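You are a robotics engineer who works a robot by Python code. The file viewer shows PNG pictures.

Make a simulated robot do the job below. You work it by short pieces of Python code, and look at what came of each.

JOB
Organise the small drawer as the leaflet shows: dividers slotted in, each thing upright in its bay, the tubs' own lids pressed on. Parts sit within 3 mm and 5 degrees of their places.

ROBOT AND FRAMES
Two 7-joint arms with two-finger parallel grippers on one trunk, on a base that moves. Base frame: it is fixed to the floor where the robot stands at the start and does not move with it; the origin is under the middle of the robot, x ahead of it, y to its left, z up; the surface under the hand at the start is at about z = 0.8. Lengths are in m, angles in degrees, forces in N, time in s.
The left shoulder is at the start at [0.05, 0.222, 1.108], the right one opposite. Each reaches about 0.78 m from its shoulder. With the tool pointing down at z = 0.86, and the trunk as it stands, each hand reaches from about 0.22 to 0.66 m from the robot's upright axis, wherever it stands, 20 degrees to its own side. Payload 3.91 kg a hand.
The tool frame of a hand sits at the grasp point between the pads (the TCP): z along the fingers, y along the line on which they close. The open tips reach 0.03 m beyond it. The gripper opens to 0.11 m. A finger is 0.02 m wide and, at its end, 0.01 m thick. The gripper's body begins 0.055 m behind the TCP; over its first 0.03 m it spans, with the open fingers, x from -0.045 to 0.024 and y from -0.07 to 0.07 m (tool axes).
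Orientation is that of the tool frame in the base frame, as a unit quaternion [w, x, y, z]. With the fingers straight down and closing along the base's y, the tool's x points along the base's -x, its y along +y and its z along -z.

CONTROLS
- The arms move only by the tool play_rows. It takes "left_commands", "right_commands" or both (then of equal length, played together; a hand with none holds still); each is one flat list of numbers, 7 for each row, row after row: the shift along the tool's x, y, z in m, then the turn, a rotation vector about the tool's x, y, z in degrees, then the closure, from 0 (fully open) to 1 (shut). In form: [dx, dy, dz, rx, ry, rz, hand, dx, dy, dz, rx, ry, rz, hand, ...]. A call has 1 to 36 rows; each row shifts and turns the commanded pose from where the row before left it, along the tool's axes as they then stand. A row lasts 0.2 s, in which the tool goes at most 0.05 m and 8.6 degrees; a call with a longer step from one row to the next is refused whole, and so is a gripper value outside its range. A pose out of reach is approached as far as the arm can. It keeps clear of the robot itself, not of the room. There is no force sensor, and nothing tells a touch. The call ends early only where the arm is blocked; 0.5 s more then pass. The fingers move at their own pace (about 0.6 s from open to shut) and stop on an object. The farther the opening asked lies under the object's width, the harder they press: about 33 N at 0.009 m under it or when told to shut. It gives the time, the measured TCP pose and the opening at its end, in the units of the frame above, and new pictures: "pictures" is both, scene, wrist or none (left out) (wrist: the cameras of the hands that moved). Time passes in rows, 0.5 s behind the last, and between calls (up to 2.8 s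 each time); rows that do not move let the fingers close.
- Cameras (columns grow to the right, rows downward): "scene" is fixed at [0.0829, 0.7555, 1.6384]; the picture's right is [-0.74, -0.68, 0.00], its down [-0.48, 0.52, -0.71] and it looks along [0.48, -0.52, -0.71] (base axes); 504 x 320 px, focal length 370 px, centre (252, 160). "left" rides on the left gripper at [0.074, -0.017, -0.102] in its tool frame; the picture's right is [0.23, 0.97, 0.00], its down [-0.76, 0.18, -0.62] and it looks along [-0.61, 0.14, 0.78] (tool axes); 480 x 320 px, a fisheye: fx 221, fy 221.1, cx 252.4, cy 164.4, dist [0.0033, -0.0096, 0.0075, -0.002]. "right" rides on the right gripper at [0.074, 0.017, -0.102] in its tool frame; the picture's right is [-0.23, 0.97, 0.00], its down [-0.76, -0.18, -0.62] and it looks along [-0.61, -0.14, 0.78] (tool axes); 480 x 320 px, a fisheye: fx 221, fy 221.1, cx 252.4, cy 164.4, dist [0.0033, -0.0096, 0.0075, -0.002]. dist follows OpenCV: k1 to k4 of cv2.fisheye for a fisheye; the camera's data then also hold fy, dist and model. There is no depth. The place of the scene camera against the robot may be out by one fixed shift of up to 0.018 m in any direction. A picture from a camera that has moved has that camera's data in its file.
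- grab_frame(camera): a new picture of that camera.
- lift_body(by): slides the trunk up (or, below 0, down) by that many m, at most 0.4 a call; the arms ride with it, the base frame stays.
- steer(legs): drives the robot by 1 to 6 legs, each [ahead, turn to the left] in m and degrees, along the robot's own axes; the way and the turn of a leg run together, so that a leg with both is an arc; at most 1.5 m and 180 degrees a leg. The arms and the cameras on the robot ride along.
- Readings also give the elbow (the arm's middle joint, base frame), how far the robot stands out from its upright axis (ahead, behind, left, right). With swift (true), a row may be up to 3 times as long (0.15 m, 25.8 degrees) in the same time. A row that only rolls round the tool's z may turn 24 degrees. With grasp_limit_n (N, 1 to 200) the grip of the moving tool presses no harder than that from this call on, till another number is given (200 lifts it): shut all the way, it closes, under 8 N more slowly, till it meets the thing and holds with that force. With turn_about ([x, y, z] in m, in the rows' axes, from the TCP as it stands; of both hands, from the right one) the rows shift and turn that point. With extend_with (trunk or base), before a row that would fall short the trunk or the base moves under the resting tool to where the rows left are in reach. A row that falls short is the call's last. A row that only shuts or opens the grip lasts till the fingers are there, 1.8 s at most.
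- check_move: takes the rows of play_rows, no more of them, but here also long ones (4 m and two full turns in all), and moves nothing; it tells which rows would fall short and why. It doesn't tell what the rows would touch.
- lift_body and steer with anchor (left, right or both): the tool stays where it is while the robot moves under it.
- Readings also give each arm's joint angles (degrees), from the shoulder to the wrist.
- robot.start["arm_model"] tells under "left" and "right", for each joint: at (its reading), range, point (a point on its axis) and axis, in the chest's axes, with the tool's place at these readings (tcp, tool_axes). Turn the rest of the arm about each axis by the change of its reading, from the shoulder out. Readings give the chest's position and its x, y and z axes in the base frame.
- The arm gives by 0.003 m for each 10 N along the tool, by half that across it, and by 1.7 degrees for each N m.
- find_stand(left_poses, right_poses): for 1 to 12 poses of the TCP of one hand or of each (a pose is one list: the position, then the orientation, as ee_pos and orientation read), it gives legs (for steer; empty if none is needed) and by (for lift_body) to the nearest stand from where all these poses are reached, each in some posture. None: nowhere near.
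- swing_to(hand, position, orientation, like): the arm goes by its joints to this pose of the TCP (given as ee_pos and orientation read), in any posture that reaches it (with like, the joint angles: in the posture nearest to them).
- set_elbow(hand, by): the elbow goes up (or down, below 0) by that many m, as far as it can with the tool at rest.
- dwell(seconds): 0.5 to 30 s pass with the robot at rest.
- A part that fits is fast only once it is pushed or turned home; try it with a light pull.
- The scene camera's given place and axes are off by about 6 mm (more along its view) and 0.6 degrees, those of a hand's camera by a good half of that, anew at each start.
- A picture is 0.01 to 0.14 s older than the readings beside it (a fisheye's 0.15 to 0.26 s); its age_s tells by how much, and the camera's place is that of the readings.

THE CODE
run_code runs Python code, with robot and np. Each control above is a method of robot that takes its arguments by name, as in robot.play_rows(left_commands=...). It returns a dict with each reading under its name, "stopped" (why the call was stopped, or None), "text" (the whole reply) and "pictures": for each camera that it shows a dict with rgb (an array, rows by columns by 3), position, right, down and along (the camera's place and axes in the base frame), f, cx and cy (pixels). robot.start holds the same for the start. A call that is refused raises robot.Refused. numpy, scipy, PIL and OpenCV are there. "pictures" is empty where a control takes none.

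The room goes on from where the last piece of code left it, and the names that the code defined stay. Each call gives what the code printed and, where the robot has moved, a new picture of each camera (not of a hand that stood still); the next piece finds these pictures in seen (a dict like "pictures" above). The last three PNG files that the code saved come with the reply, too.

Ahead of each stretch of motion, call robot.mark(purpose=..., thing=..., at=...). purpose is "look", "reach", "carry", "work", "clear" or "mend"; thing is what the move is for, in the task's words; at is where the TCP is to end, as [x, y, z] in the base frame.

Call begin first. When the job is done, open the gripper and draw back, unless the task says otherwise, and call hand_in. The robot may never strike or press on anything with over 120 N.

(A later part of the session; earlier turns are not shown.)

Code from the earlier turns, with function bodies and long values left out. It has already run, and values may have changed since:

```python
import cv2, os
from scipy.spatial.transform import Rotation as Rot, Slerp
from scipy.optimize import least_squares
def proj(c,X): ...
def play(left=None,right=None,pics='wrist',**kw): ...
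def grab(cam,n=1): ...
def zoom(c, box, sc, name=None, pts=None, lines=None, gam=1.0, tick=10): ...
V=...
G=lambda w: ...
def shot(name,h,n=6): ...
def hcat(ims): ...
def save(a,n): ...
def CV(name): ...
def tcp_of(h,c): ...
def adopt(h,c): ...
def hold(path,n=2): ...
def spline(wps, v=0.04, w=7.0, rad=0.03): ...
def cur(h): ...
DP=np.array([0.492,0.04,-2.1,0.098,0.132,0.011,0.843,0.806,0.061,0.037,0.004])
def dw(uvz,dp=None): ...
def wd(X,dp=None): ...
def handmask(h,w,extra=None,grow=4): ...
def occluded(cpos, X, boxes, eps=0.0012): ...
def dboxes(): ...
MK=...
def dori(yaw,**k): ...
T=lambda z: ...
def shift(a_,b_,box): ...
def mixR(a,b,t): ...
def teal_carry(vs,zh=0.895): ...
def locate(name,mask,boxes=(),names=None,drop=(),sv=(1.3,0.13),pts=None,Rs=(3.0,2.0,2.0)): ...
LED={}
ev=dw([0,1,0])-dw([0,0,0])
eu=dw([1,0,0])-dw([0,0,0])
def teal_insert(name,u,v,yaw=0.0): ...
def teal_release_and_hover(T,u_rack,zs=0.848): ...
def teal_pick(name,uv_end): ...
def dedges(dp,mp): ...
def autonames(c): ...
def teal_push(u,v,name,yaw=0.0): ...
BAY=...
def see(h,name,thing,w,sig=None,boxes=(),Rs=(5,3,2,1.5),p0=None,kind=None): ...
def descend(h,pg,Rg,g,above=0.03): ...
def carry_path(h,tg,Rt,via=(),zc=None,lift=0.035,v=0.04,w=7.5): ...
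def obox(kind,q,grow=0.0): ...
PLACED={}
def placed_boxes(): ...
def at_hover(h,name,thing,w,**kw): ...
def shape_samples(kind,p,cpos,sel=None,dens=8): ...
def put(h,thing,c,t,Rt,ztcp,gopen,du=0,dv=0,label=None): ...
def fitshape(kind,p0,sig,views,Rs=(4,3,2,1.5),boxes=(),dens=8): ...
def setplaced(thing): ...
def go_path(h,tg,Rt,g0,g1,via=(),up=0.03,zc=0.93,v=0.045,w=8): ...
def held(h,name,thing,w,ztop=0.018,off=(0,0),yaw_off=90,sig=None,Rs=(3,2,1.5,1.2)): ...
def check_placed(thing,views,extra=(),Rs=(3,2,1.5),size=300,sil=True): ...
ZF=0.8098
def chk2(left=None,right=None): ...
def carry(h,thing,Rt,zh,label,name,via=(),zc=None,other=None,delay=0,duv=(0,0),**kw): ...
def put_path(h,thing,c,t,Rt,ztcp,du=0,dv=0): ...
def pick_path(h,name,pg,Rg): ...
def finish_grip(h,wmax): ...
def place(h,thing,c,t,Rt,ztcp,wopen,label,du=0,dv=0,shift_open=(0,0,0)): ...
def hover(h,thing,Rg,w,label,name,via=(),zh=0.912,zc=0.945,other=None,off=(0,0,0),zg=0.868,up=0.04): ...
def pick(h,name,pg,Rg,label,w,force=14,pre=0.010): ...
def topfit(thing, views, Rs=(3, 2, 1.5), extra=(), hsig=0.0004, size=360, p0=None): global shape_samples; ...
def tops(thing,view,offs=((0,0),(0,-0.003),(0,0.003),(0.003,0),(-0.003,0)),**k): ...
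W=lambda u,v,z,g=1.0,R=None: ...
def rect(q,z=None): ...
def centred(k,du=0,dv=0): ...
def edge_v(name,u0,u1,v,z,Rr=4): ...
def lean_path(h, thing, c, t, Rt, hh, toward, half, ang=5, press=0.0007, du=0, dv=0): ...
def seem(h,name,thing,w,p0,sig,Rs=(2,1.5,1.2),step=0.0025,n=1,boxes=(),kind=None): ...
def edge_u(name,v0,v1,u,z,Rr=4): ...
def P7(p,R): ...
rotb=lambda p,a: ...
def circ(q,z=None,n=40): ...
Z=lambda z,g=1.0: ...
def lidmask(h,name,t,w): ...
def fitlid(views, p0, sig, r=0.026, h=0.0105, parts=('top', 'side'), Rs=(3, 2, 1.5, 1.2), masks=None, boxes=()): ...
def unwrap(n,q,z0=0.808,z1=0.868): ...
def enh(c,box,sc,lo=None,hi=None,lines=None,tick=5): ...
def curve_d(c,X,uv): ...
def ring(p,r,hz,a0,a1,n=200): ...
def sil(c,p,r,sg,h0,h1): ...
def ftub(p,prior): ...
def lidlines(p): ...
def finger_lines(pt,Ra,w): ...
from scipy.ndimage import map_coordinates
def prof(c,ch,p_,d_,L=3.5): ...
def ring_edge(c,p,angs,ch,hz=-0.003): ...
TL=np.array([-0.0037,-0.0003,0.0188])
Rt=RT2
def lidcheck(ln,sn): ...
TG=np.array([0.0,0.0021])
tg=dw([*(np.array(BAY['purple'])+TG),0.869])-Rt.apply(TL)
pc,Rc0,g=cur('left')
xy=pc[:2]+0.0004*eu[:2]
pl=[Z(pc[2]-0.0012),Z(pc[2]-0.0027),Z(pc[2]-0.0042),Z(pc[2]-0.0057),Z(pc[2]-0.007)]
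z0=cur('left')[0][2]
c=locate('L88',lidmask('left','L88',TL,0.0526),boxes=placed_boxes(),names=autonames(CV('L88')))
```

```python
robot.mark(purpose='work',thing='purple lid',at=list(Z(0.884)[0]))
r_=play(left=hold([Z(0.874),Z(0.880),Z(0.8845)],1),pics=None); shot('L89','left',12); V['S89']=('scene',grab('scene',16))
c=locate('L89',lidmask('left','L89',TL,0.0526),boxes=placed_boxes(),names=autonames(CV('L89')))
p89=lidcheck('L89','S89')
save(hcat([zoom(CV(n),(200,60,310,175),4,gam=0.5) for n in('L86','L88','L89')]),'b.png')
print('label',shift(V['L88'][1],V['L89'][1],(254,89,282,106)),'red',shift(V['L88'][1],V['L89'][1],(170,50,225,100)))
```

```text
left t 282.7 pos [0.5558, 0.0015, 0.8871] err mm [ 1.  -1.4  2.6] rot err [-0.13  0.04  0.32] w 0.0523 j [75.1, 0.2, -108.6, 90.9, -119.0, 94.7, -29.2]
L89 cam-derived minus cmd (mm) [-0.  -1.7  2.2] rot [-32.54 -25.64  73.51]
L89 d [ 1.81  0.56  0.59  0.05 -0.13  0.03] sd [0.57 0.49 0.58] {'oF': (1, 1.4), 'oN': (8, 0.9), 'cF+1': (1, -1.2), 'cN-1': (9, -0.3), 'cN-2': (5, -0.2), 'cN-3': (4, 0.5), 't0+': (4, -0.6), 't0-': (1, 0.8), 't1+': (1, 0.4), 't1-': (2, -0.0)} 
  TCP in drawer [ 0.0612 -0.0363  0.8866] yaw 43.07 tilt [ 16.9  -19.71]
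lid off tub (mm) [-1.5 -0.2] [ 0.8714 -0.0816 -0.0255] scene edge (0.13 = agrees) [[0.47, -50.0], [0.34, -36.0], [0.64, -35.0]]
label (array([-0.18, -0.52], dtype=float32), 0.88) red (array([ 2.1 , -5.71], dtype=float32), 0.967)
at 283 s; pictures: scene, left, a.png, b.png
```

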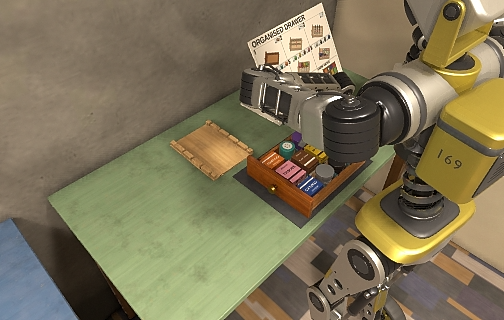

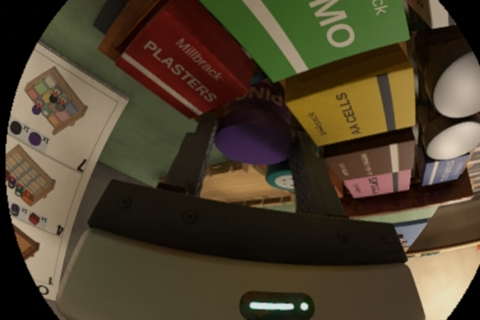

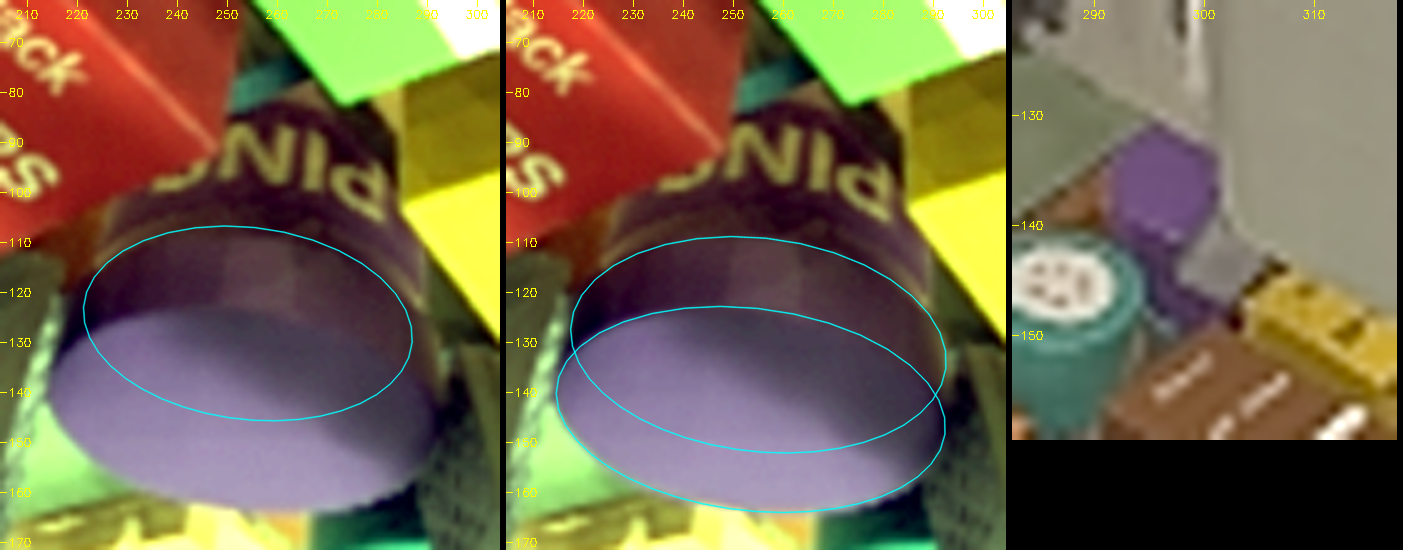

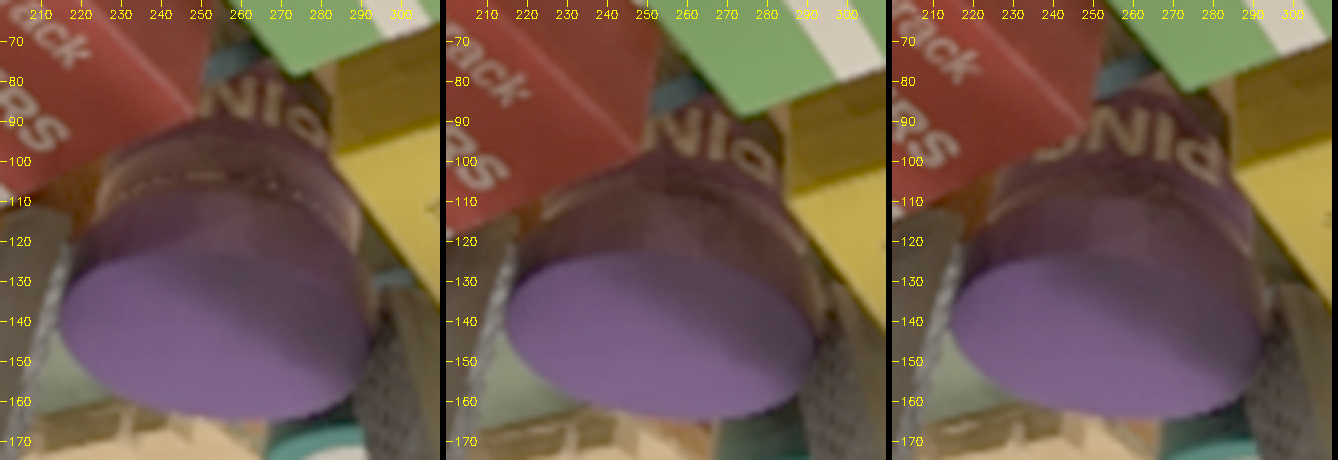

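```python
xy=xy+(0.0011*eu-0.0017*ev)[:2]
robot.mark(purpose='carry',thing='purple tub with its lid',at=list(Z(0.877)[0]))
r_=play(left=[Z(0.8825),Z(0.878),Z(0.8752)],pics=None)
shot('L90','left',8); c=locate('L90',lidmask('left','L90',TL,0.0526),boxes=placed_boxes(),names=autonames(CV('L90')))
pt,Ra=tcp_of('left',c); print('lid centre',((wd(pt+Ra.apply(TL))[:2]-BAY['purple'])*1000).round(1),(pt+Ra.apply(TL))[2])
print('label',shift(V['L88'][1],V['L90'][1],(254,89,282,106)),'red',shift(V['L88'][1],V['L90'][1],(170,50,225,100)))
```

```text
left t 283.6 pos [0.5566, -0.0003, 0.8778] err mm [ 0.8 -1.5  2.6] rot err [ 0.04 -0.01  0.23] w 0.0523 j [74.3, -0.3, -109.3, 89.3, -119.7, 93.8, -29.6]
L90 cam-derived minus cmd (mm) [-0.9 -1.2  2.4] rot [-32.54 -25.7   73.52]
L90 d [-0.    1.47  0.29  0.01 -0.05 -0.01] sd [0.4  0.33 0.44] {'oF': (2, 0.2), 'oN': (7, 0.5), 'cF+1': (2, 0.1), 'cN-1': (9, 0.4), 'cN-2': (4, -0.7), 't0+': (4, -0.1), 't0-': (2, 0.1), 't1+': (1, 0.3)} 
  TCP in drawer [ 0.0628 -0.0383  0.8788] yaw 43.14 tilt [ 16.97 -19.75]
lid centre [ 0.1 -0.2] 0.8635430701113704
label (array([-0.09, -0.25], dtype=float32), 0.881) red (array([ 3.93, -2.02], dtype=float32), 0.975)
at 284 s; pictures: scene, left
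```

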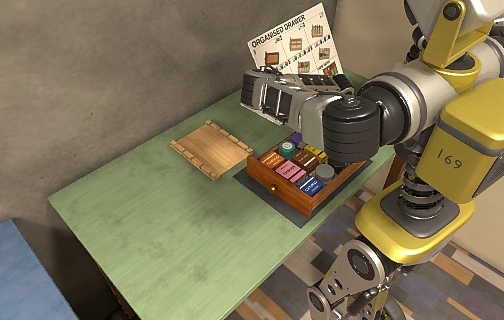

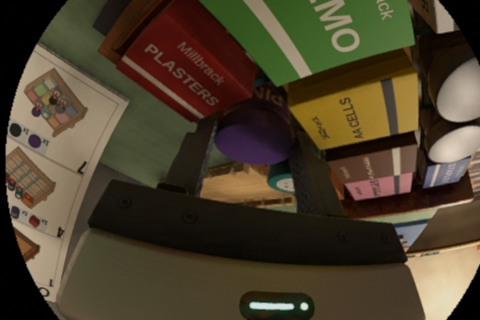

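```python
p,R,g=cur('left'); go=G(0.0558)
robot.mark(purpose='clear',thing='purple lid',at=list(p+[0,0,0.035]))
r_=play(left=[(p,R,go)],pics=None)
PLACED['purple']=centred('purple'); PLACED['purple'][2:4]=[0.026,0.0532]
hv=dw([BAY['grey'][0]+0.0022,BAY['grey'][1]-0.0027,0.925]); R45=dori(45); g6=G(0.064)
p1=[(p+[0,0,0.007],R,go),(p+[0,0,0.024],R,go)]
sp=spline([p1[-1],(p+[-0.01,0.004,0.042],mixR(R,R45,0.15),go),(hv+[0.02,-0.008,0.006],mixR(R,R45,0.9),go),(hv,R45,go)],v=0.035)
pl=p1+[(a,b,go if i<1 else g6) for i,(a,b,_) in enumerate(sp)]
msg=chk2(left=pl+[(hv-[0,0,0.042],R45,g6)]); print(len(pl),msg)
robot.mark(purpose='mend',thing='grey tub',at=list(hv-[0,0,0.042]))
r_=play(left=hold(pl),pics=None); shot('L91','left',12); V['S91']=('scene',grab('scene',16))
c=locate('L91',handmask('left',0.064),boxes=placed_boxes(),names=autonames(CV('L91')))
L=[rect(centred(k)) for k in('pink','brown','yellow','white','green','orange','red','blue')]+[circ(centred(k)) for k in('black','teal','purple','grey')]
save(zoom(c,(40,0,360,215),4,gam=0.65,lines=L,tick=20),'a.png')
```

```text
left t 284.3 pos [0.5567, -0.001, 0.8774] err mm [ 0.9 -2.2  2.2] rot err [0.27 0.07 0.18] w 0.0555 j [74.1, -0.6, -109.3, 88.7, -119.4, 93.9, -30.0]
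8 every row is in reach
left t 286.4 pos [0.4269, 0.0709, 0.9272] err mm [ 0.9 -1.2  2.2] rot err [-0.02  0.36  0.34] w 0.0636 j [71.0, 22.0, -100.8, 129.0, -114.7, 87.6, -15.1]
L91 cam-derived minus cmd (mm) [ 1.1 -1.2  2.5] rot [-32.52 -25.43  73.65]
L91 d [ 1.31  0.68  0.03 -0.05 -0.27  0.06] sd [0.59 0.57 0.56] {'oF': (3, 0.4), 'oN': (27, 0.4), 'oR': (23, 0.7), 'iN': (26, -0.0), 'cN+0': (8, -0.7), 'cN+3': (6, -0.4), 't0+': (15, -0.5), 't0-': (32, 0.2), 't1+': (12, -0.4), 't1-': (2, 0.2), 't2+': (1, 0.5)} 
  TCP in drawer [-0.0689  0.0276  0.9278] yaw 44.89 tilt [-0.06  0.08]
at 286 s; pictures: scene, left, a.png
```

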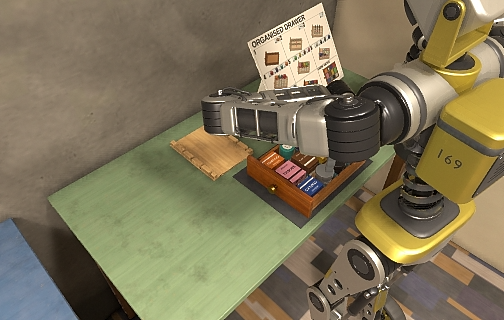

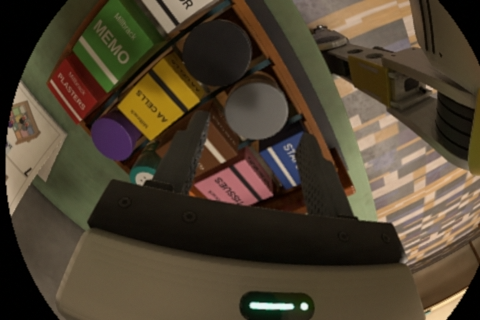

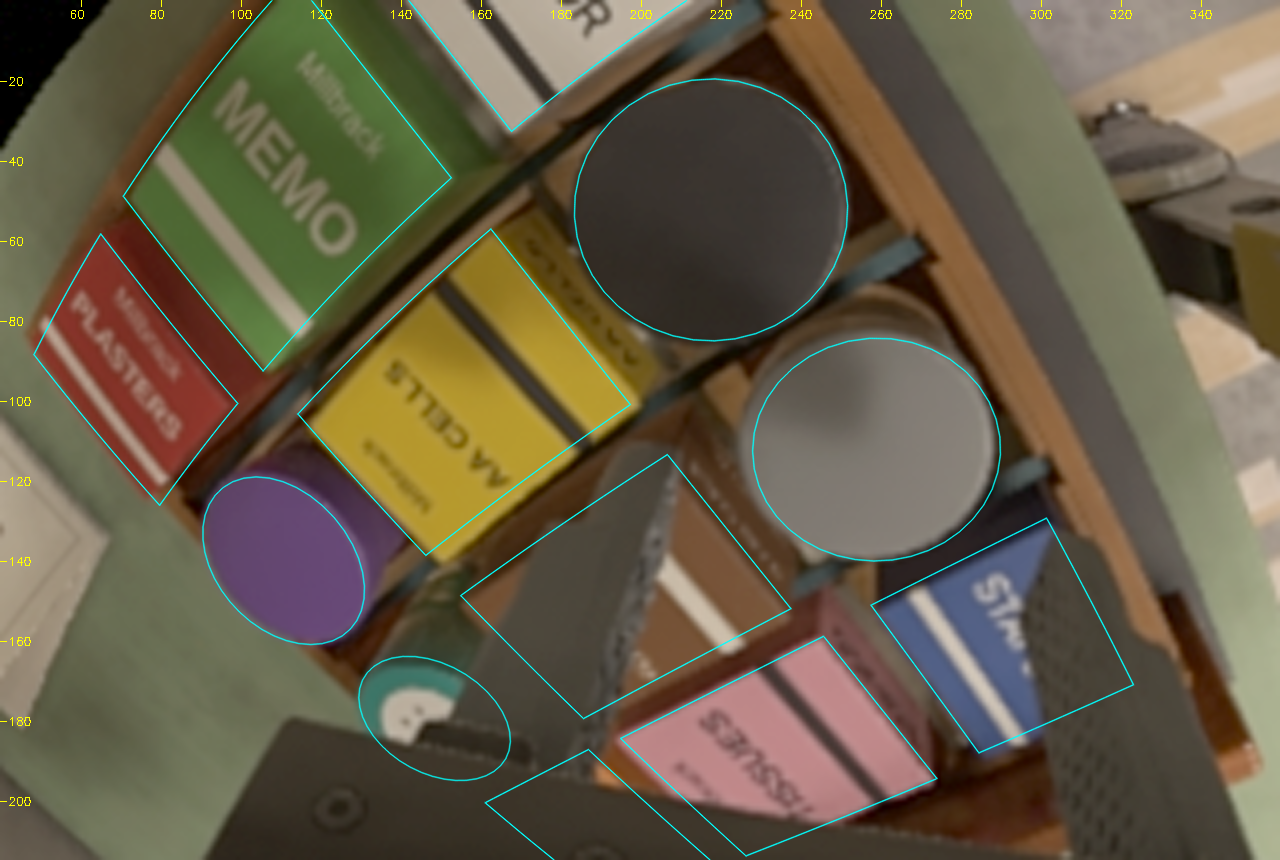

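```python
from scipy.ndimage import gaussian_filter
TOPZ={'red':0.859,'green':0.8602,'yellow':0.861,'brown':0.862,'orange':0.8542,'pink':0.857,'white':0.8547,'blue':0.854,'teal':0.865,'purple':0.863,'black':0.863,'grey':0.863}
SZ={k:(np.array([0.0477,0.0597]) if k in('red','orange','white','blue') else np.array([0.0677,0.0597]) if k in('green','pink') else np.array([0.0677,0.0477]) if k in('yellow','brown') else np.array([0.0233]) if k=='teal' else np.array([0.026])) for k in TOPZ}
def outline(k,x,n=12):
    # x=[du,dv,yaw,dz,ds]; points, outward normals (world)
    ctr=dw([BAY[k][0]+x[0],BAY[k][1]+x[1],TOPZ[k]+x[3]]); R=Rot.from_euler('z',DP[2]+x[2],degrees=True)
    if len(SZ[k])==1:
        a=np.linspace(0,2*np.pi,4*n,endpoint=False); N=np.c_[np.cos(a),np.sin(a),0*a]; return ctr+N*(SZ[k][0]+x[4]),N
    a,b=SZ[k]/2+x[4]; s=np.linspace(-0.85,0.85,n); X=[];N=[]
    for sg in(1,-1): X+=[np.c_[np.full(n,sg*a),s*b,0*s],np.c_[s*a,np.full(n,sg*b),0*s]]; N+=[np.tile([sg,0,0],(n,1)),np.tile([0,sg,0],(n,1))]
    return ctr+R.apply(np.vstack(X)),R.apply(np.vstack(N).astype(float))
IMC={}
def first_edges(name,c,k,x,Rin=4.0,Rout=4.0,mask=None,occ=()):
    if name not in IMC: IMC[name]=gaussian_filter(255*(V[name][1]['rgb']/255.)**0.7,(0.5,0.5,0))
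    im=IMC[name]; X,N=outline(k,x); uv=proj(c,X); T_=np.cross([0,0,1],N); t_=proj(c,X+T_*0.001)-uv; t_/=np.linalg.norm(t_,axis=1)[:,None]; n=np.c_[t_[:,1],-t_[:,0]]
    n*=np.sign(((proj(c,X+N*0.001)-uv)*n).sum(1))[:,None]; s=np.arange(-Rin,Rout+0.01,0.25); H,W_=im.shape[:2]; idx=[];o=[]
    hid=occluded(c['position'],X+[0,0,0.0005],occ) if len(occ) else np.zeros(len(X),bool)
    for i in range(len(X)):
        P_=uv[i]+s[:,None]*n[i]
        if hid[i] or P_[:,0].min()<2 or P_[:,1].min()<2 or P_[:,0].max()>W_-3 or P_[:,1].max()>H-3: continue
        if mask is not None and mask[P_[:,1].round().astype(int),P_[:,0].round().astype(int)].any(): continue
        v=np.mean([[map_coordinates(im[...,ch],[P_[:,1]+d*t_[i,1],P_[:,0]+d*t_[i,0]],order=1) for ch in range(3)] for d in(-1,0,1)],0).T
        g=np.linalg.norm(v[4:]-v[:-4],axis=1); sm=s[2:-2]; thr=max(4.5,0.22*g.max())
        pk=[j for j in range(1,len(g)-1) if g[j]>=g[j-1] and g[j]>g[j+1] and g[j]>thr and g[j]>=g[max(0,j-4):j+5].max()]
        if not pk or g[0]>thr: continue
        j=pk[0]; lo,hi=max(0,j-3),min(len(g),j+4); w=np.clip(g[lo:hi]-0.6*g[j],0,None); e=(w*sm[lo:hi]).sum()/w.sum(); idx.append(i); o.append(np.r_[uv[i]+e*n[i],n[i]])
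    return np.array(idx,int),np.array(o).reshape(-1,4)
def occl(k,XS): return [(dw([BAY[j][0]+XS[j][0],BAY[j][1]+XS[j][1],(TOPZ[j]+ZF)/2]),Rot.from_euler('z',DP[2],degrees=True),np.r_[(SZ[j]/2 if len(SZ[j])==2 else np.r_[SZ[j],SZ[j]]*0.85),(TOPZ[j]-ZF)/2]) for j in TOPZ if j!=k]+dboxes()
def fit_top(k,views,XS,zs=0.0005,it=3,pr=True):
    x=XS[k].copy(); sig=np.array([0.004,0.004,3 if len(SZ[k])==2 else 1e-3,zs,0.0004]); cs_=[CV(v) for v in views]
    for Rr in (4.5,3.5,3)[:it]:
        ob=[first_edges(v,c,k,x,Rr,Rr,MK.get(v),occl(k,XS)) for v,c in zip(views,cs_)]
        def f(y,rep=False):
            X,_=outline(k,y*sig); out=[((proj(c,X[i])-o[:,:2])*o[:,2:]).sum(1) if len(i) else np.zeros(0) for c,(i,o) in zip(cs_,ob)]
            if rep: return out
            r=np.concatenate(out)/0.4; return np.r_[0.5*np.sign(r)*1.5*np.sqrt(np.log1p((r/1.5)**2)),y]
        r_=least_squares(f,x/sig); x=r_.x*sig
    sd=np.sqrt(np.diag(np.linalg.inv(r_.jac.T@r_.jac)))*sig
    if pr: print('%-7s'%k,'u,v',(x[:2]*1000).round(1),'+-',(sd[:2]*1000).round(1),'yaw %.1f'%x[2],'top %.4f'%(TOPZ[k]+x[3]),'ds %.1f'%(x[4]*1000),[(len(e),round(float(np.median(np.abs(e))),2)) if len(e) else 0 for e in f(r_.x,True)])
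    return x,ob
XS={k:np.zeros(5) for k in TOPZ}; XS['grey'][:2]=[0.0022,-0.0027]; XS['yellow'][:2]=[0.001,0.002]; XS['brown'][:2]=[0.001,0.0015]; XS['teal'][:2]=[0.0003,0.0015]
pts=[]
for k in TOPZ:
    if k=='orange': continue
    x,ob=fit_top(k,['L91'],XS); XS[k]=x; pts.append(ob[0][1][:,:2])
save(zoom(c,(40,0,360,215),4,gam=0.65,pts=np.vstack(pts),tick=20),'a.png')
```

```text
red     u,v [ 0.8 -1.7] +- [0.6 0.4] yaw -2.6 top 0.8590 ds -0.0 [(32, 0.23)]
green   u,v [-0.7  1.3] +- [0.3 0.2] yaw 0.5 top 0.8602 ds 0.1 [(44, 0.04)]
yellow  u,v [-1.1  2.7] +- [0.4 0.3] yaw 2.6 top 0.8611 ds 0.2 [(36, 0.08)]
brown   u,v [1.4 2.8] +- [0.6 0.7] yaw 0.0 top 0.8620 ds 0.0 [(12, 0.05)]
pink    u,v [ 0.9 -0.6] +- [0.5 0.6] yaw -0.0 top 0.8570 ds 0.1 [(23, 0.03)]
white   u,v [0.5 0.6] +- [0.5 0.5] yaw -0.3 top 0.8547 ds 0.0 [(17, 0.04)]
blue    u,v [-0.6  2. ] +- [0.5 0.6] yaw -0.3 top 0.8540 ds 0.1 [(21, 0.15)]
teal    u,v [-0.2  0.3] +- [3.4 2.3] yaw 0.0 top 0.8650 ds -0.0 [(1, 0.01)]
purple  u,v [-1.7  0.1] +- [0.6 0.3] yaw -0.0 top 0.8631 ds 0.3 [(42, 0.2)]
black   u,v [0.2 0.2] +- [0.2 0.2] yaw 0.0 top 0.8632 ds 0.7 [(42, 0.29)]
grey    u,v [ 1.2 -1.8] +- [0.2 0.3] yaw 0.0 top 0.8631 ds 0.4 [(46, 0.21)]
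at 286 s; pictures: a.png
```

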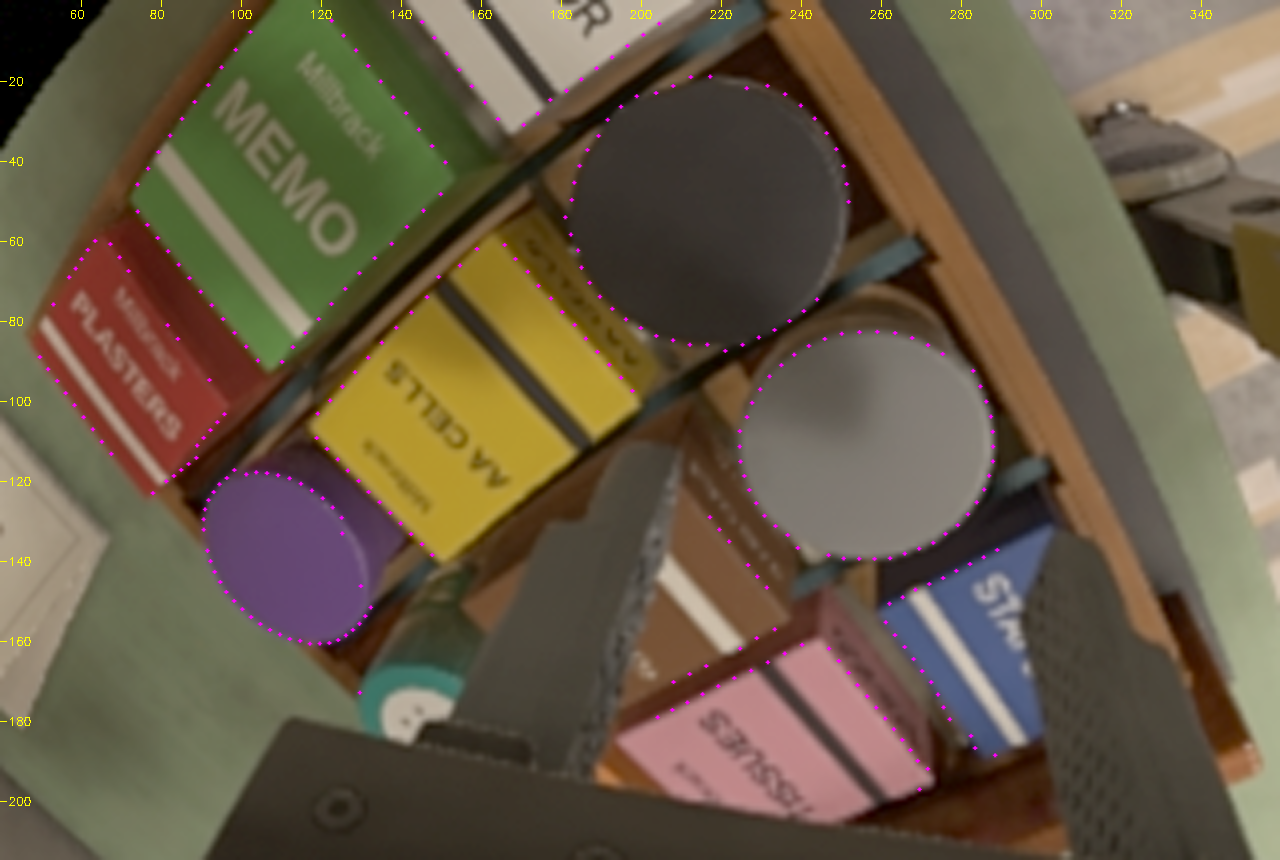

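```python
VW={'brown':['L52','L57','L62','R43','R45','L68','L76','L77','L79','L80','L83','L91'],'pink':['R43','R45','R46','R49','R50','L79','L83','L91'],'blue':['R49','R50','L66','L79','L83','L91'],
    'teal':['L57','R43','R45','L68','L80','L81'],'orange':['L57','R45','R46','R49'],'green':['L62','L64','L68','L72','L73','L76','L79','L83','L91'],'white':['L60','L64','R45','L72','L73','L76','L91'],
    'black':['L76','L77','L79','L91'],'grey':['L76','L79','L80','L83','L91']}
MKs=dict(MK)
def heldmask(n):
    h=V[n][0]; m=MK[n].copy()
    hl={'L57':[(200,60),(320,80),(325,125),(295,190),(195,180)],'L64':[(215,72),(300,85),(312,120),(290,178),(202,165)],'R43':[(215,70),(292,70),(295,165),(212,165)],'L68':[(215,80),(295,80),(295,170),(215,170)]}
    if n in hl: cv2.fillConvexPoly(m,np.array(hl[n],np.int32),1)
    if n in('R50',): cv2.circle(m,(254,127),46,1,-1)
    if n in('L73','L80','L81'): cv2.circle(m,(254,133),44,1,-1)
    return m
for n in set(sum(VW.values(),[])): MK[n]=heldmask(n)
XM={}
for k,vs in VW.items():
    x,ob=fit_top(k,vs,XS,zs=0.0015); XM[k]=x
print()
for v in VW['brown']:
    XS2=dict(XS); XS2['brown']=XM['brown']; TOPZ0=TOPZ['brown']; TOPZ['brown']+=XM['brown'][3]; XS2['brown']=XM['brown']*[1,1,1,0,1]; print(v,end=' ')
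    try: fit_top('brown',[v],XS2,zs=0.0002)
    except Exception as e: print('--')
    TOPZ['brown']=TOPZ0
```

```text
brown   u,v [0.9 1.8] +- [0.1 0.1] yaw 0.1 top 0.8634 ds -0.0 [(38, 0.49), (38, 0.17), (15, 0.46), (46, 0.39), (40, 0.38), (8, 0.18), (16, 0.26), (17, 0.1), (47, 0.32), (36, 0.33), (47, 0.39), (13, 0.17)]
pink    u,v [ 0.5 -0.9] +- [0.1 0.1] yaw 0.1 top 0.8577 ds 0.0 [(41, 0.06), (37, 0.33), (47, 0.28), (46, 0.25), (45, 0.29), (46, 0.3), (46, 0.59), (23, 0.18)]
blue    u,v [-1.3  0.6] +- [0.1 0.2] yaw 0.4 top 0.8558 ds -0.2 [(34, 0.23), (22, 0.22), (12, 0.23), (36, 0.16), (40, 0.33), (22, 0.08)]
teal    u,v [-0.3  1.3] +- [0.3 0.2] yaw 0.0 top 0.8672 ds 0.0 [(12, 0.23), (32, 0.33), (26, 0.4), (16, 0.19), (7, 0.29), (14, 0.33)]
orange  u,v [-0.1  0.5] +- [0.3 0.2] yaw -0.3 top 0.8546 ds 0.0 [(28, 0.09), (26, 0.54), (30, 0.19), (41, 0.26)]
green   u,v [-0.1  1. ] +- [0.1 0.1] yaw 0.4 top 0.8591 ds 0.4 [(33, 0.42), (40, 0.19), (44, 0.1), (45, 0.08), (40, 0.24), (48, 0.22), (12, 0.06), (15, 0.15), (44, 0.1)]
white   u,v [0.1 1.1] +- [0.1 0.1] yaw -0.3 top 0.8551 ds 0.3 [(27, 0.14), (45, 0.14), (18, 0.48), (44, 0.23), (42, 0.25), (38, 0.19), (16, 0.64)]
black   u,v [0.8 0.1] +- [0.1 0.1] yaw -0.0 top 0.8631 ds 0.5 [(35, 0.29), (32, 0.26), (22, 0.29), (38, 0.37)]
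grey    u,v [ 1.4 -1.5] +- [0.1 0.2] yaw -0.0 top 0.8620 ds 0.6 [(25, 0.32), (36, 0.43), (33, 0.23), (38, 0.13), (47, 0.22)]

L52 brown   u,v [1.7 1.2] +- [0.3 0.2] yaw 0.1 top 0.8634 ds -0.2 [(38, 0.14)]
L57 brown   u,v [1. 2.] +- [0.1 0.2] yaw 0.2 top 0.8634 ds -0.2 [(38, 0.07)]
L62 brown   u,v [0.8 1.3] +- [0.5 0.6] yaw -1.5 top 0.8634 ds -0.0 [(15, 0.43)]
R43 brown   u,v [1.7 2.1] +- [0.3 0.2] yaw -0.4 top 0.8634 ds -0.3 [(41, 0.34)]
R45 brown   u,v [2.6 1.7] +- [0.3 0.2] yaw 0.1 top 0.8635 ds 0.3 [(37, 0.11)]
L68 brown   u,v [1.3 1.6] +- [0.9 0.8] yaw 0.2 top 0.8634 ds -0.0 [(8, 0.03)]
L76 brown   u,v [1.5 1.9] +- [0.5 0.6] yaw -0.9 top 0.8635 ds 0.2 [(21, 0.22)]
L77 brown   u,v [1.1 2. ] +- [0.5 0.6] yaw -0.0 top 0.8634 ds 0.1 [(17, 0.09)]
L79 brown   u,v [0.5 1.3] +- [0.2 0.3] yaw -0.1 top 0.8634 ds -0.2 [(47, 0.14)]
L80 brown   u,v [-0.3  1.8] +- [0.3 0.3] yaw -0.7 top 0.8634 ds -0.2 [(36, 0.24)]
L83 brown   u,v [0.6 1.9] +- [0.2 0.4] yaw 0.4 top 0.8634 ds 0.0 [(46, 0.24)]
L91 brown   u,v [0.8 2. ] +- [0.5 0.6] yaw 0.1 top 0.8634 ds 0.0 [(12, 0.06)]
at 286 s; pictures: none, as the robot has not moved
```

```python
for k in XM: XS[k]=XM[k]*[1,1,1,0,0]; TOPZ[k]+=XM[k][3]*(0.6 if k not in('grey','black') else 0)
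adopt('left',CV('L91')); R45=dori(45)
gu,gv=BAY['grey'][0]+0.0015+0.0053,BAY['grey'][1]-0.0019-0.006
Q=lambda u,v,z:(dw([u,v,z]),R45,1.0)
robot.mark(purpose='work',thing='grey lid',at=list(Q(gu,gv,0.893)[0]))
r_=play(left=[Q(gu,gv,0.921),Q(gu,gv,0.912),Q(gu,gv,0.904),Q(gu,gv,0.898),Q(gu,gv,0.894),Q(gu,gv,0.891)],pics=None,grasp_limit_n=200)
shot('L92','left',8); c=locate('L92',handmask('left',0.0),boxes=placed_boxes(),names=autonames(CV('L92')))
r_=play(left=[Q(gu,gv,0.886),Q(gu,gv,0.880)],pics=None)
shot('L93','left',8); c=locate('L93',handmask('left',0.0),boxes=placed_boxes(),names=autonames(CV('L93')))
for n in('L92','L93'): fit_top('grey',[n],XS,zs=0.002)
save(hcat([zoom(CV(n),(170,40,340,200),3.7,gam=0.65,lines=[circ(centred('grey'))],tick=20) for n in('L92','L93')]),'a.png')
```

```text
adopt: shift [ 0.3 -0.2  2.8] rot [-0.06  0.08 -0.11]
left t 287.9 pos [0.4299, 0.0654, 0.8928] err mm [-0.5 -1.4  1.8] rot err [ 0.26 -0.02  0.34] w 0.0002 j [67.8, 20.8, -104.3, 124.1, -119.6, 84.5, -16.9]
L92 cam-derived minus cmd (mm) [-0.4 -2.5  1.8] rot [-32.81 -25.8   73.55]
L92 d [ 1.78  0.83  0.11 -0.   -0.04  0.05] sd [0.38 0.49 0.47] {'oF': (1, 1.6), 'oN': (44, 0.2), 'oR': (25, 0.2), 'iN': (44, -0.0), 'cN+0': (4, -1.1), 't0-': (40, -0.1), 't1+': (19, 0.2), 't1-': (1, 0.1)} 
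  TCP in drawer [-0.0659  0.0222  0.8936] yaw 45.03 tilt [ 0.3  -0.08]
left t 288.6 pos [0.4293, 0.0643, 0.8931] err mm [-1.1 -2.5 13.1] rot err [ 0.3  -0.13  0.19] w 0.0002 j [67.7, 20.6, -104.3, 123.8, -119.8, 84.6, -17.0]
L93 cam-derived minus cmd (mm) [-0.9 -3.4 12.3] rot [-32.72 -26.06  73.52]
L93 d [ 2.09  1.43 -0.06 -0.01 -0.06  0.05] sd [0.39 0.52 0.48] {'oF': (2, 1.5), 'oN': (44, 0.1), 'oR': (24, -0.1), 'iN': (45, -0.2), 'cN+0': (1, -1.3), 't0-': (39, -0.3), 't1+': (19, 0.3), 't1-': (1, 0.6)} 
  TCP in drawer [-0.066   0.0216  0.8937] yaw 44.96 tilt [ 0.24 -0.33]
grey    u,v [ 0.9 -2.2] +- [0.5 0.9] yaw -0.0 top 0.8637 ds 0.2 [(20, 0.11)]
grey    u,v [ 1.  -2.6] +- [0.5 0.9] yaw 0.0 top 0.8637 ds 0.2 [(20, 0.16)]
at 289 s; pictures: scene, left, a.png
```

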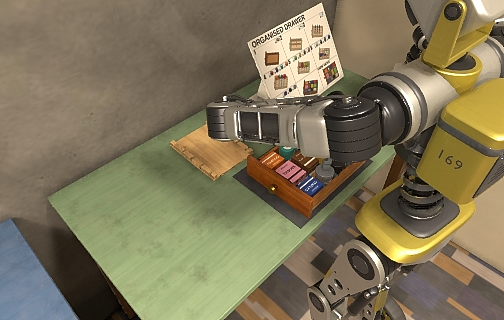

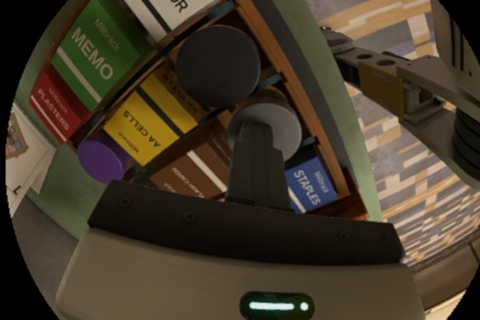

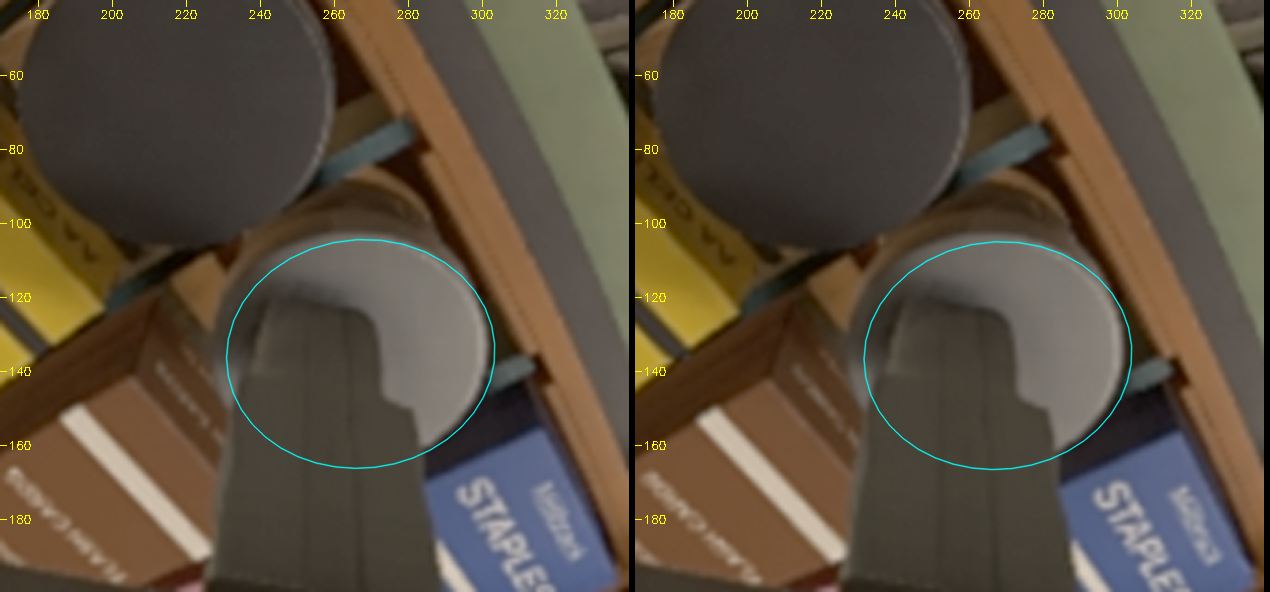

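```python
gu2,gv2=gu-0.0014,gv+0.0032
robot.mark(purpose='mend',thing='grey tub',at=list(Q(gu2,gv2,0.893)[0]))
r_=play(left=[Q(gu,gv,0.887),Q(gu,gv+0.0005,0.892),Q(gu-0.0007,gv+0.002,0.8922),Q(gu2,gv2,0.8922)],pics=None)
shot('L94','left',8); c=locate('L94',handmask('left',0.0),boxes=placed_boxes(),names=autonames(CV('L94')))
XS['grey'][:2]=0; fit_top('grey',['L94'],XS,zs=0.001)
save(hcat([zoom(CV(n),(170,40,340,200),3.7,gam=0.65,lines=[circ(centred('grey'))],tick=20) for n in('L93','L94')]),'a.png')
```

```text
left t 289.7 pos [0.4287, 0.067, 0.8931] err mm [-0.4 -3.   0.9] rot err [0.11 0.04 0.34] w 0.0002 j [67.7, 21.3, -104.4, 124.7, -119.8, 84.5, -16.7]
L94 cam-derived minus cmd (mm) [ 0.3 -1.9 -0.3] rot [-32.69 -25.75  73.59]
L94 d [ 0.15 -0.27 -1.47  0.05 -0.08  0.02] sd [0.38 0.51 0.51] {'oF': (2, 0.7), 'oN': (44, 0.2), 'oR': (19, 0.5), 'iN': (45, 0.1), 'cN+0': (5, -1.1), 't0+': (17, -0.5), 't0-': (39, 0.2), 't1+': (18, 0.2), 't1-': (1, 0.1)} 
  TCP in drawer [-0.0663  0.0233  0.893 ] yaw 45.00 tilt [ 0.11 -0.04]
grey    u,v [0. 0.] +- [0.6 1. ] yaw -0.0 top 0.8630 ds 0.0 [(10, 1.13)]
at 290 s; pictures: scene, a.png
```

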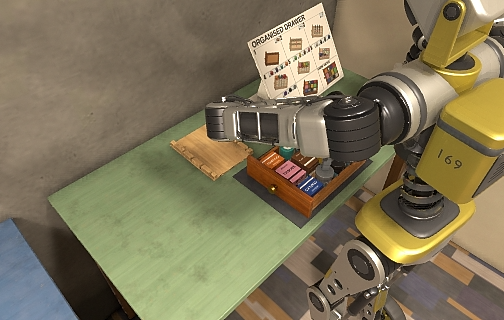

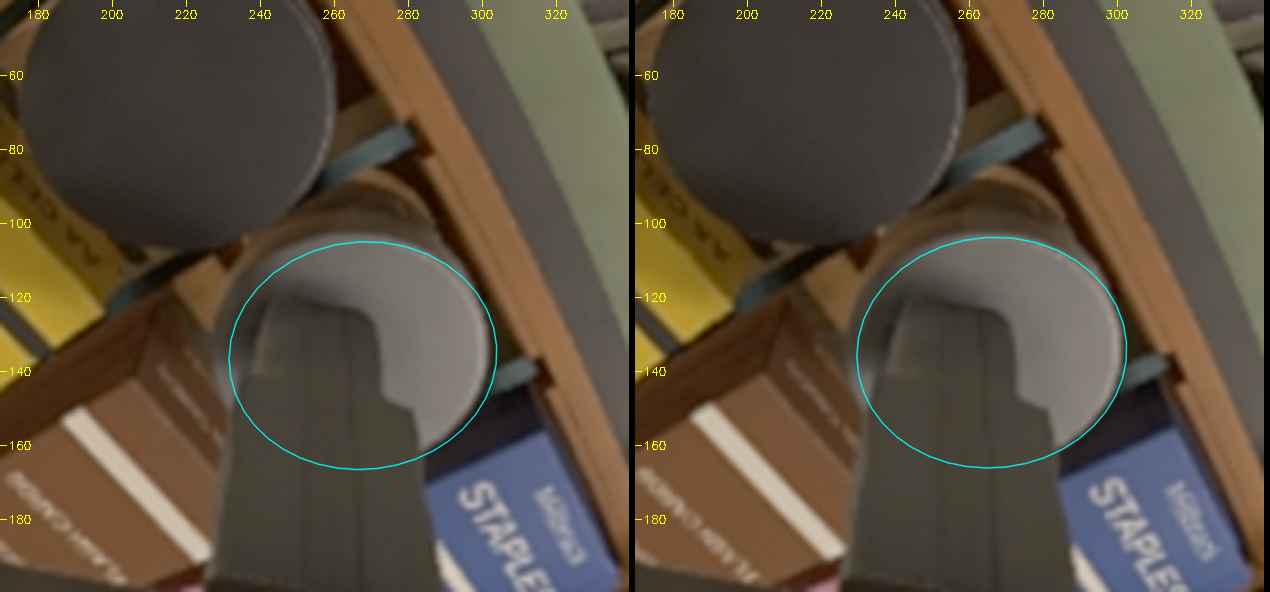

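```python
bu,bv=0.004,0.0305+0.0018+0.007
pl=[Q(gu2,gv2,0.896),Q(gu2+0.006,gv2+0.001,0.903),Q(-0.03,0.034,0.906),Q(bu-0.004,bv,0.903),Q(bu,bv,0.897),Q(bu,bv,0.8935),Q(bu,bv,0.8918)]
robot.mark(purpose='mend',thing='brown box',at=list(pl[-1][0]))
r_=play(left=pl,pics=None); shot('L95','left',8); c=locate('L95',handmask('left',0.0),boxes=placed_boxes(),names=autonames(CV('L95')))
for k in('brown','yellow','red','grey','black','purple','green'):
    try: fit_top(k,['L95'],XS,zs=0.0004)
    except Exception as e: print(k,'--')
L=[rect(centred(k),TOPZ[k]) for k in('pink','brown','yellow','white','green','orange','red','blue')]+[circ(centred(k),TOPZ[k]) for k in('black','teal','purple','grey')]
save(zoom(c,(40,0,440,215),3.2,gam=0.65,lines=L,pts=np.vstack([o[:,1:3] for o in LED['L95'].values()]),tick=20),'a.png')
```

```text
left t 291.3 pos [0.5005, 0.0796, 0.8948] err mm [ 0.9 -1.1  3. ] rot err [0.21 0.08 0.19] w 0.0002 j [71.2, 28.0, -101.7, 117.4, -114.4, 80.4, -31.2]
L95 cam-derived minus cmd (mm) [-0.6 -0.1  3. ] rot [-32.76 -25.62  73.62]
L95 d [-0.2  -0.27  0.77  0.   -0.05  0.07] sd [0.4  0.38 0.34] {'oF': (13, -0.1), 'oN': (32, 0.3), 'iN': (1, -1.3), 'cF+0': (1, -0.7), 'cF+2': (1, -0.1), 'cN-1': (8, 0.0), 'cN-2': (11, 0.1), 'cN-3': (10, 0.1), 't0-': (23, 0.2), 't1+': (24, -0.2), 't1-': (2, 0.5), 't2+': (2, 0.3), 't2-': (2, -1.5)} 
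  TCP in drawer [0.0035 0.0398 0.8942] yaw 45.00 tilt [0.24 0.1 ]
brown   u,v [0.7 2.3] +- [0.2 0.3] yaw 0.6 top 0.8630 ds 0.4 [(31, 0.26)]
yellow  u,v [-1.5  2.8] +- [0.2 0.1] yaw 2.5 top 0.8611 ds 0.3 [(39, 0.2)]
red     u,v [ 1.9 -2.1] +- [0.4 0.3] yaw -2.9 top 0.8590 ds 0.0 [(30, 0.23)]
grey    u,v [0. 0.] +- [0.3 0.3] yaw -0.0 top 0.8630 ds 0.0 [(38, 0.75)]
black   u,v [0.8 1. ] +- [0.4 0.4] yaw 0.0 top 0.8630 ds -0.1 [(15, 0.49)]
purple  u,v [-0.4 -0.1] +- [0.4 0.2] yaw -0.0 top 0.8631 ds 0.5 [(38, 0.44)]
green   u,v [-0.3  1.4] +- [0.6 0.6] yaw -0.3 top 0.8595 ds 0.0 [(11, 0.06)]
at 291 s; pictures: scene, left, a.png
```

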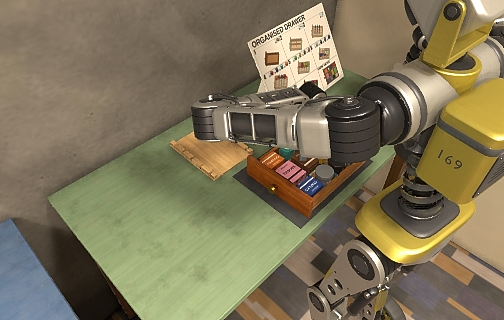

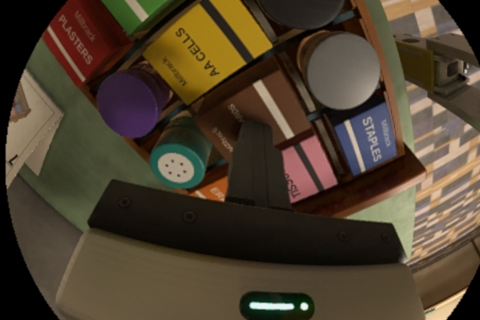

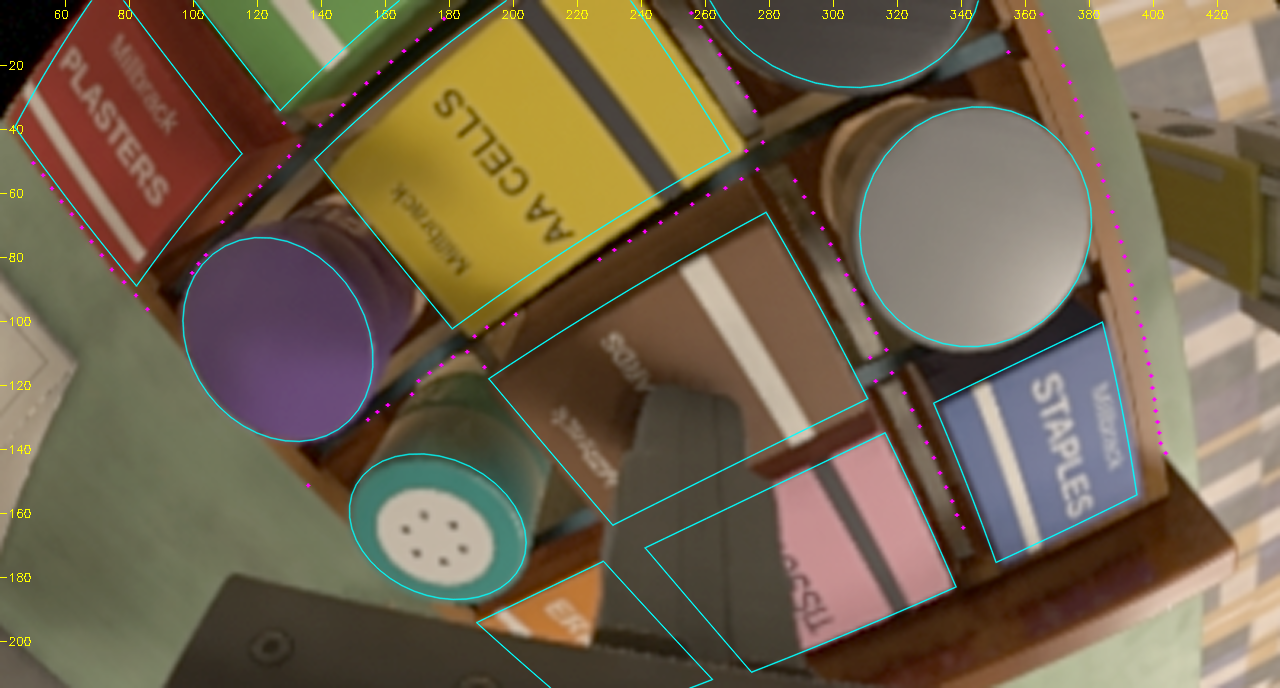

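```python
bu2,bv2=bu-0.0009,bv-0.003
robot.mark(purpose='mend',thing='brown box',at=list(Q(bu2,bv2,0.893)[0]))
r_=play(left=[Q(bu-0.0004,bv-0.0015,0.8918),Q(bu2,bv2,0.892)],pics=None); shot('L96','left',8); c=locate('L96',handmask('left',0.0),boxes=placed_boxes(),names=autonames(CV('L96')))
XS['brown'][:2]=[0.0003,0.0005]; XS['red'][:3]=[0.0015,-0.002,-2.8]
for k in('brown','yellow'): fit_top(k,['L96'],XS,zs=0.0004)
print('brown in picture',shift(V['L95'][1],V['L96'][1],(248,85,295,118)),'yellow',shift(V['L95'][1],V['L96'][1],(165,20,240,75)))
save(zoom(c,(100,0,400,200),4,gam=0.65,lines=L,tick=20),'a.png')
```

```text
left t 292.1 pos [0.5, 0.0778, 0.8944] err mm [1.4 0.  2.4] rot err [ 0.26 -0.02  0.34] w 0.0002 j [71.2, 27.5, -101.6, 117.1, -114.3, 80.6, -30.9]
L96 cam-derived minus cmd (mm) [ 1.5 -1.7  2.3] rot [-32.95 -25.69  73.54]
L96 d [ 1.79  0.41  1.02  0.01 -0.17  0.14] sd [0.49 0.39 0.35] {'oF': (14, 0.2), 'oN': (33, 0.1), 'iN': (1, 1.0), 'cF+0': (1, -0.5), 'cF+2': (1, -0.0), 'cN-1': (9, -0.1), 'cN-2': (11, -0.1), 'cN-3': (9, -0.1), 't0-': (11, -0.6), 't1+': (16, 0.3), 't1-': (2, -0.6), 't2+': (2, 0.5), 't2-': (2, -0.6)} 
  TCP in drawer [0.0037 0.037  0.8942] yaw 44.94 tilt [ 0.38 -0.  ]
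brown   u,v [ 0.9 -0.3] +- [0.2 0.3] yaw 0.3 top 0.8630 ds 0.4 [(33, 0.28)]
yellow  u,v [-1.6  1.6] +- [0.2 0.1] yaw 2.2 top 0.8611 ds 0.3 [(40, 0.14)]
brown in picture (array([0.01, 0.04], dtype=float32), 1.0) yellow (array([1.56, 1.78], dtype=float32), 0.998)
at 292 s; pictures: scene, a.png
```

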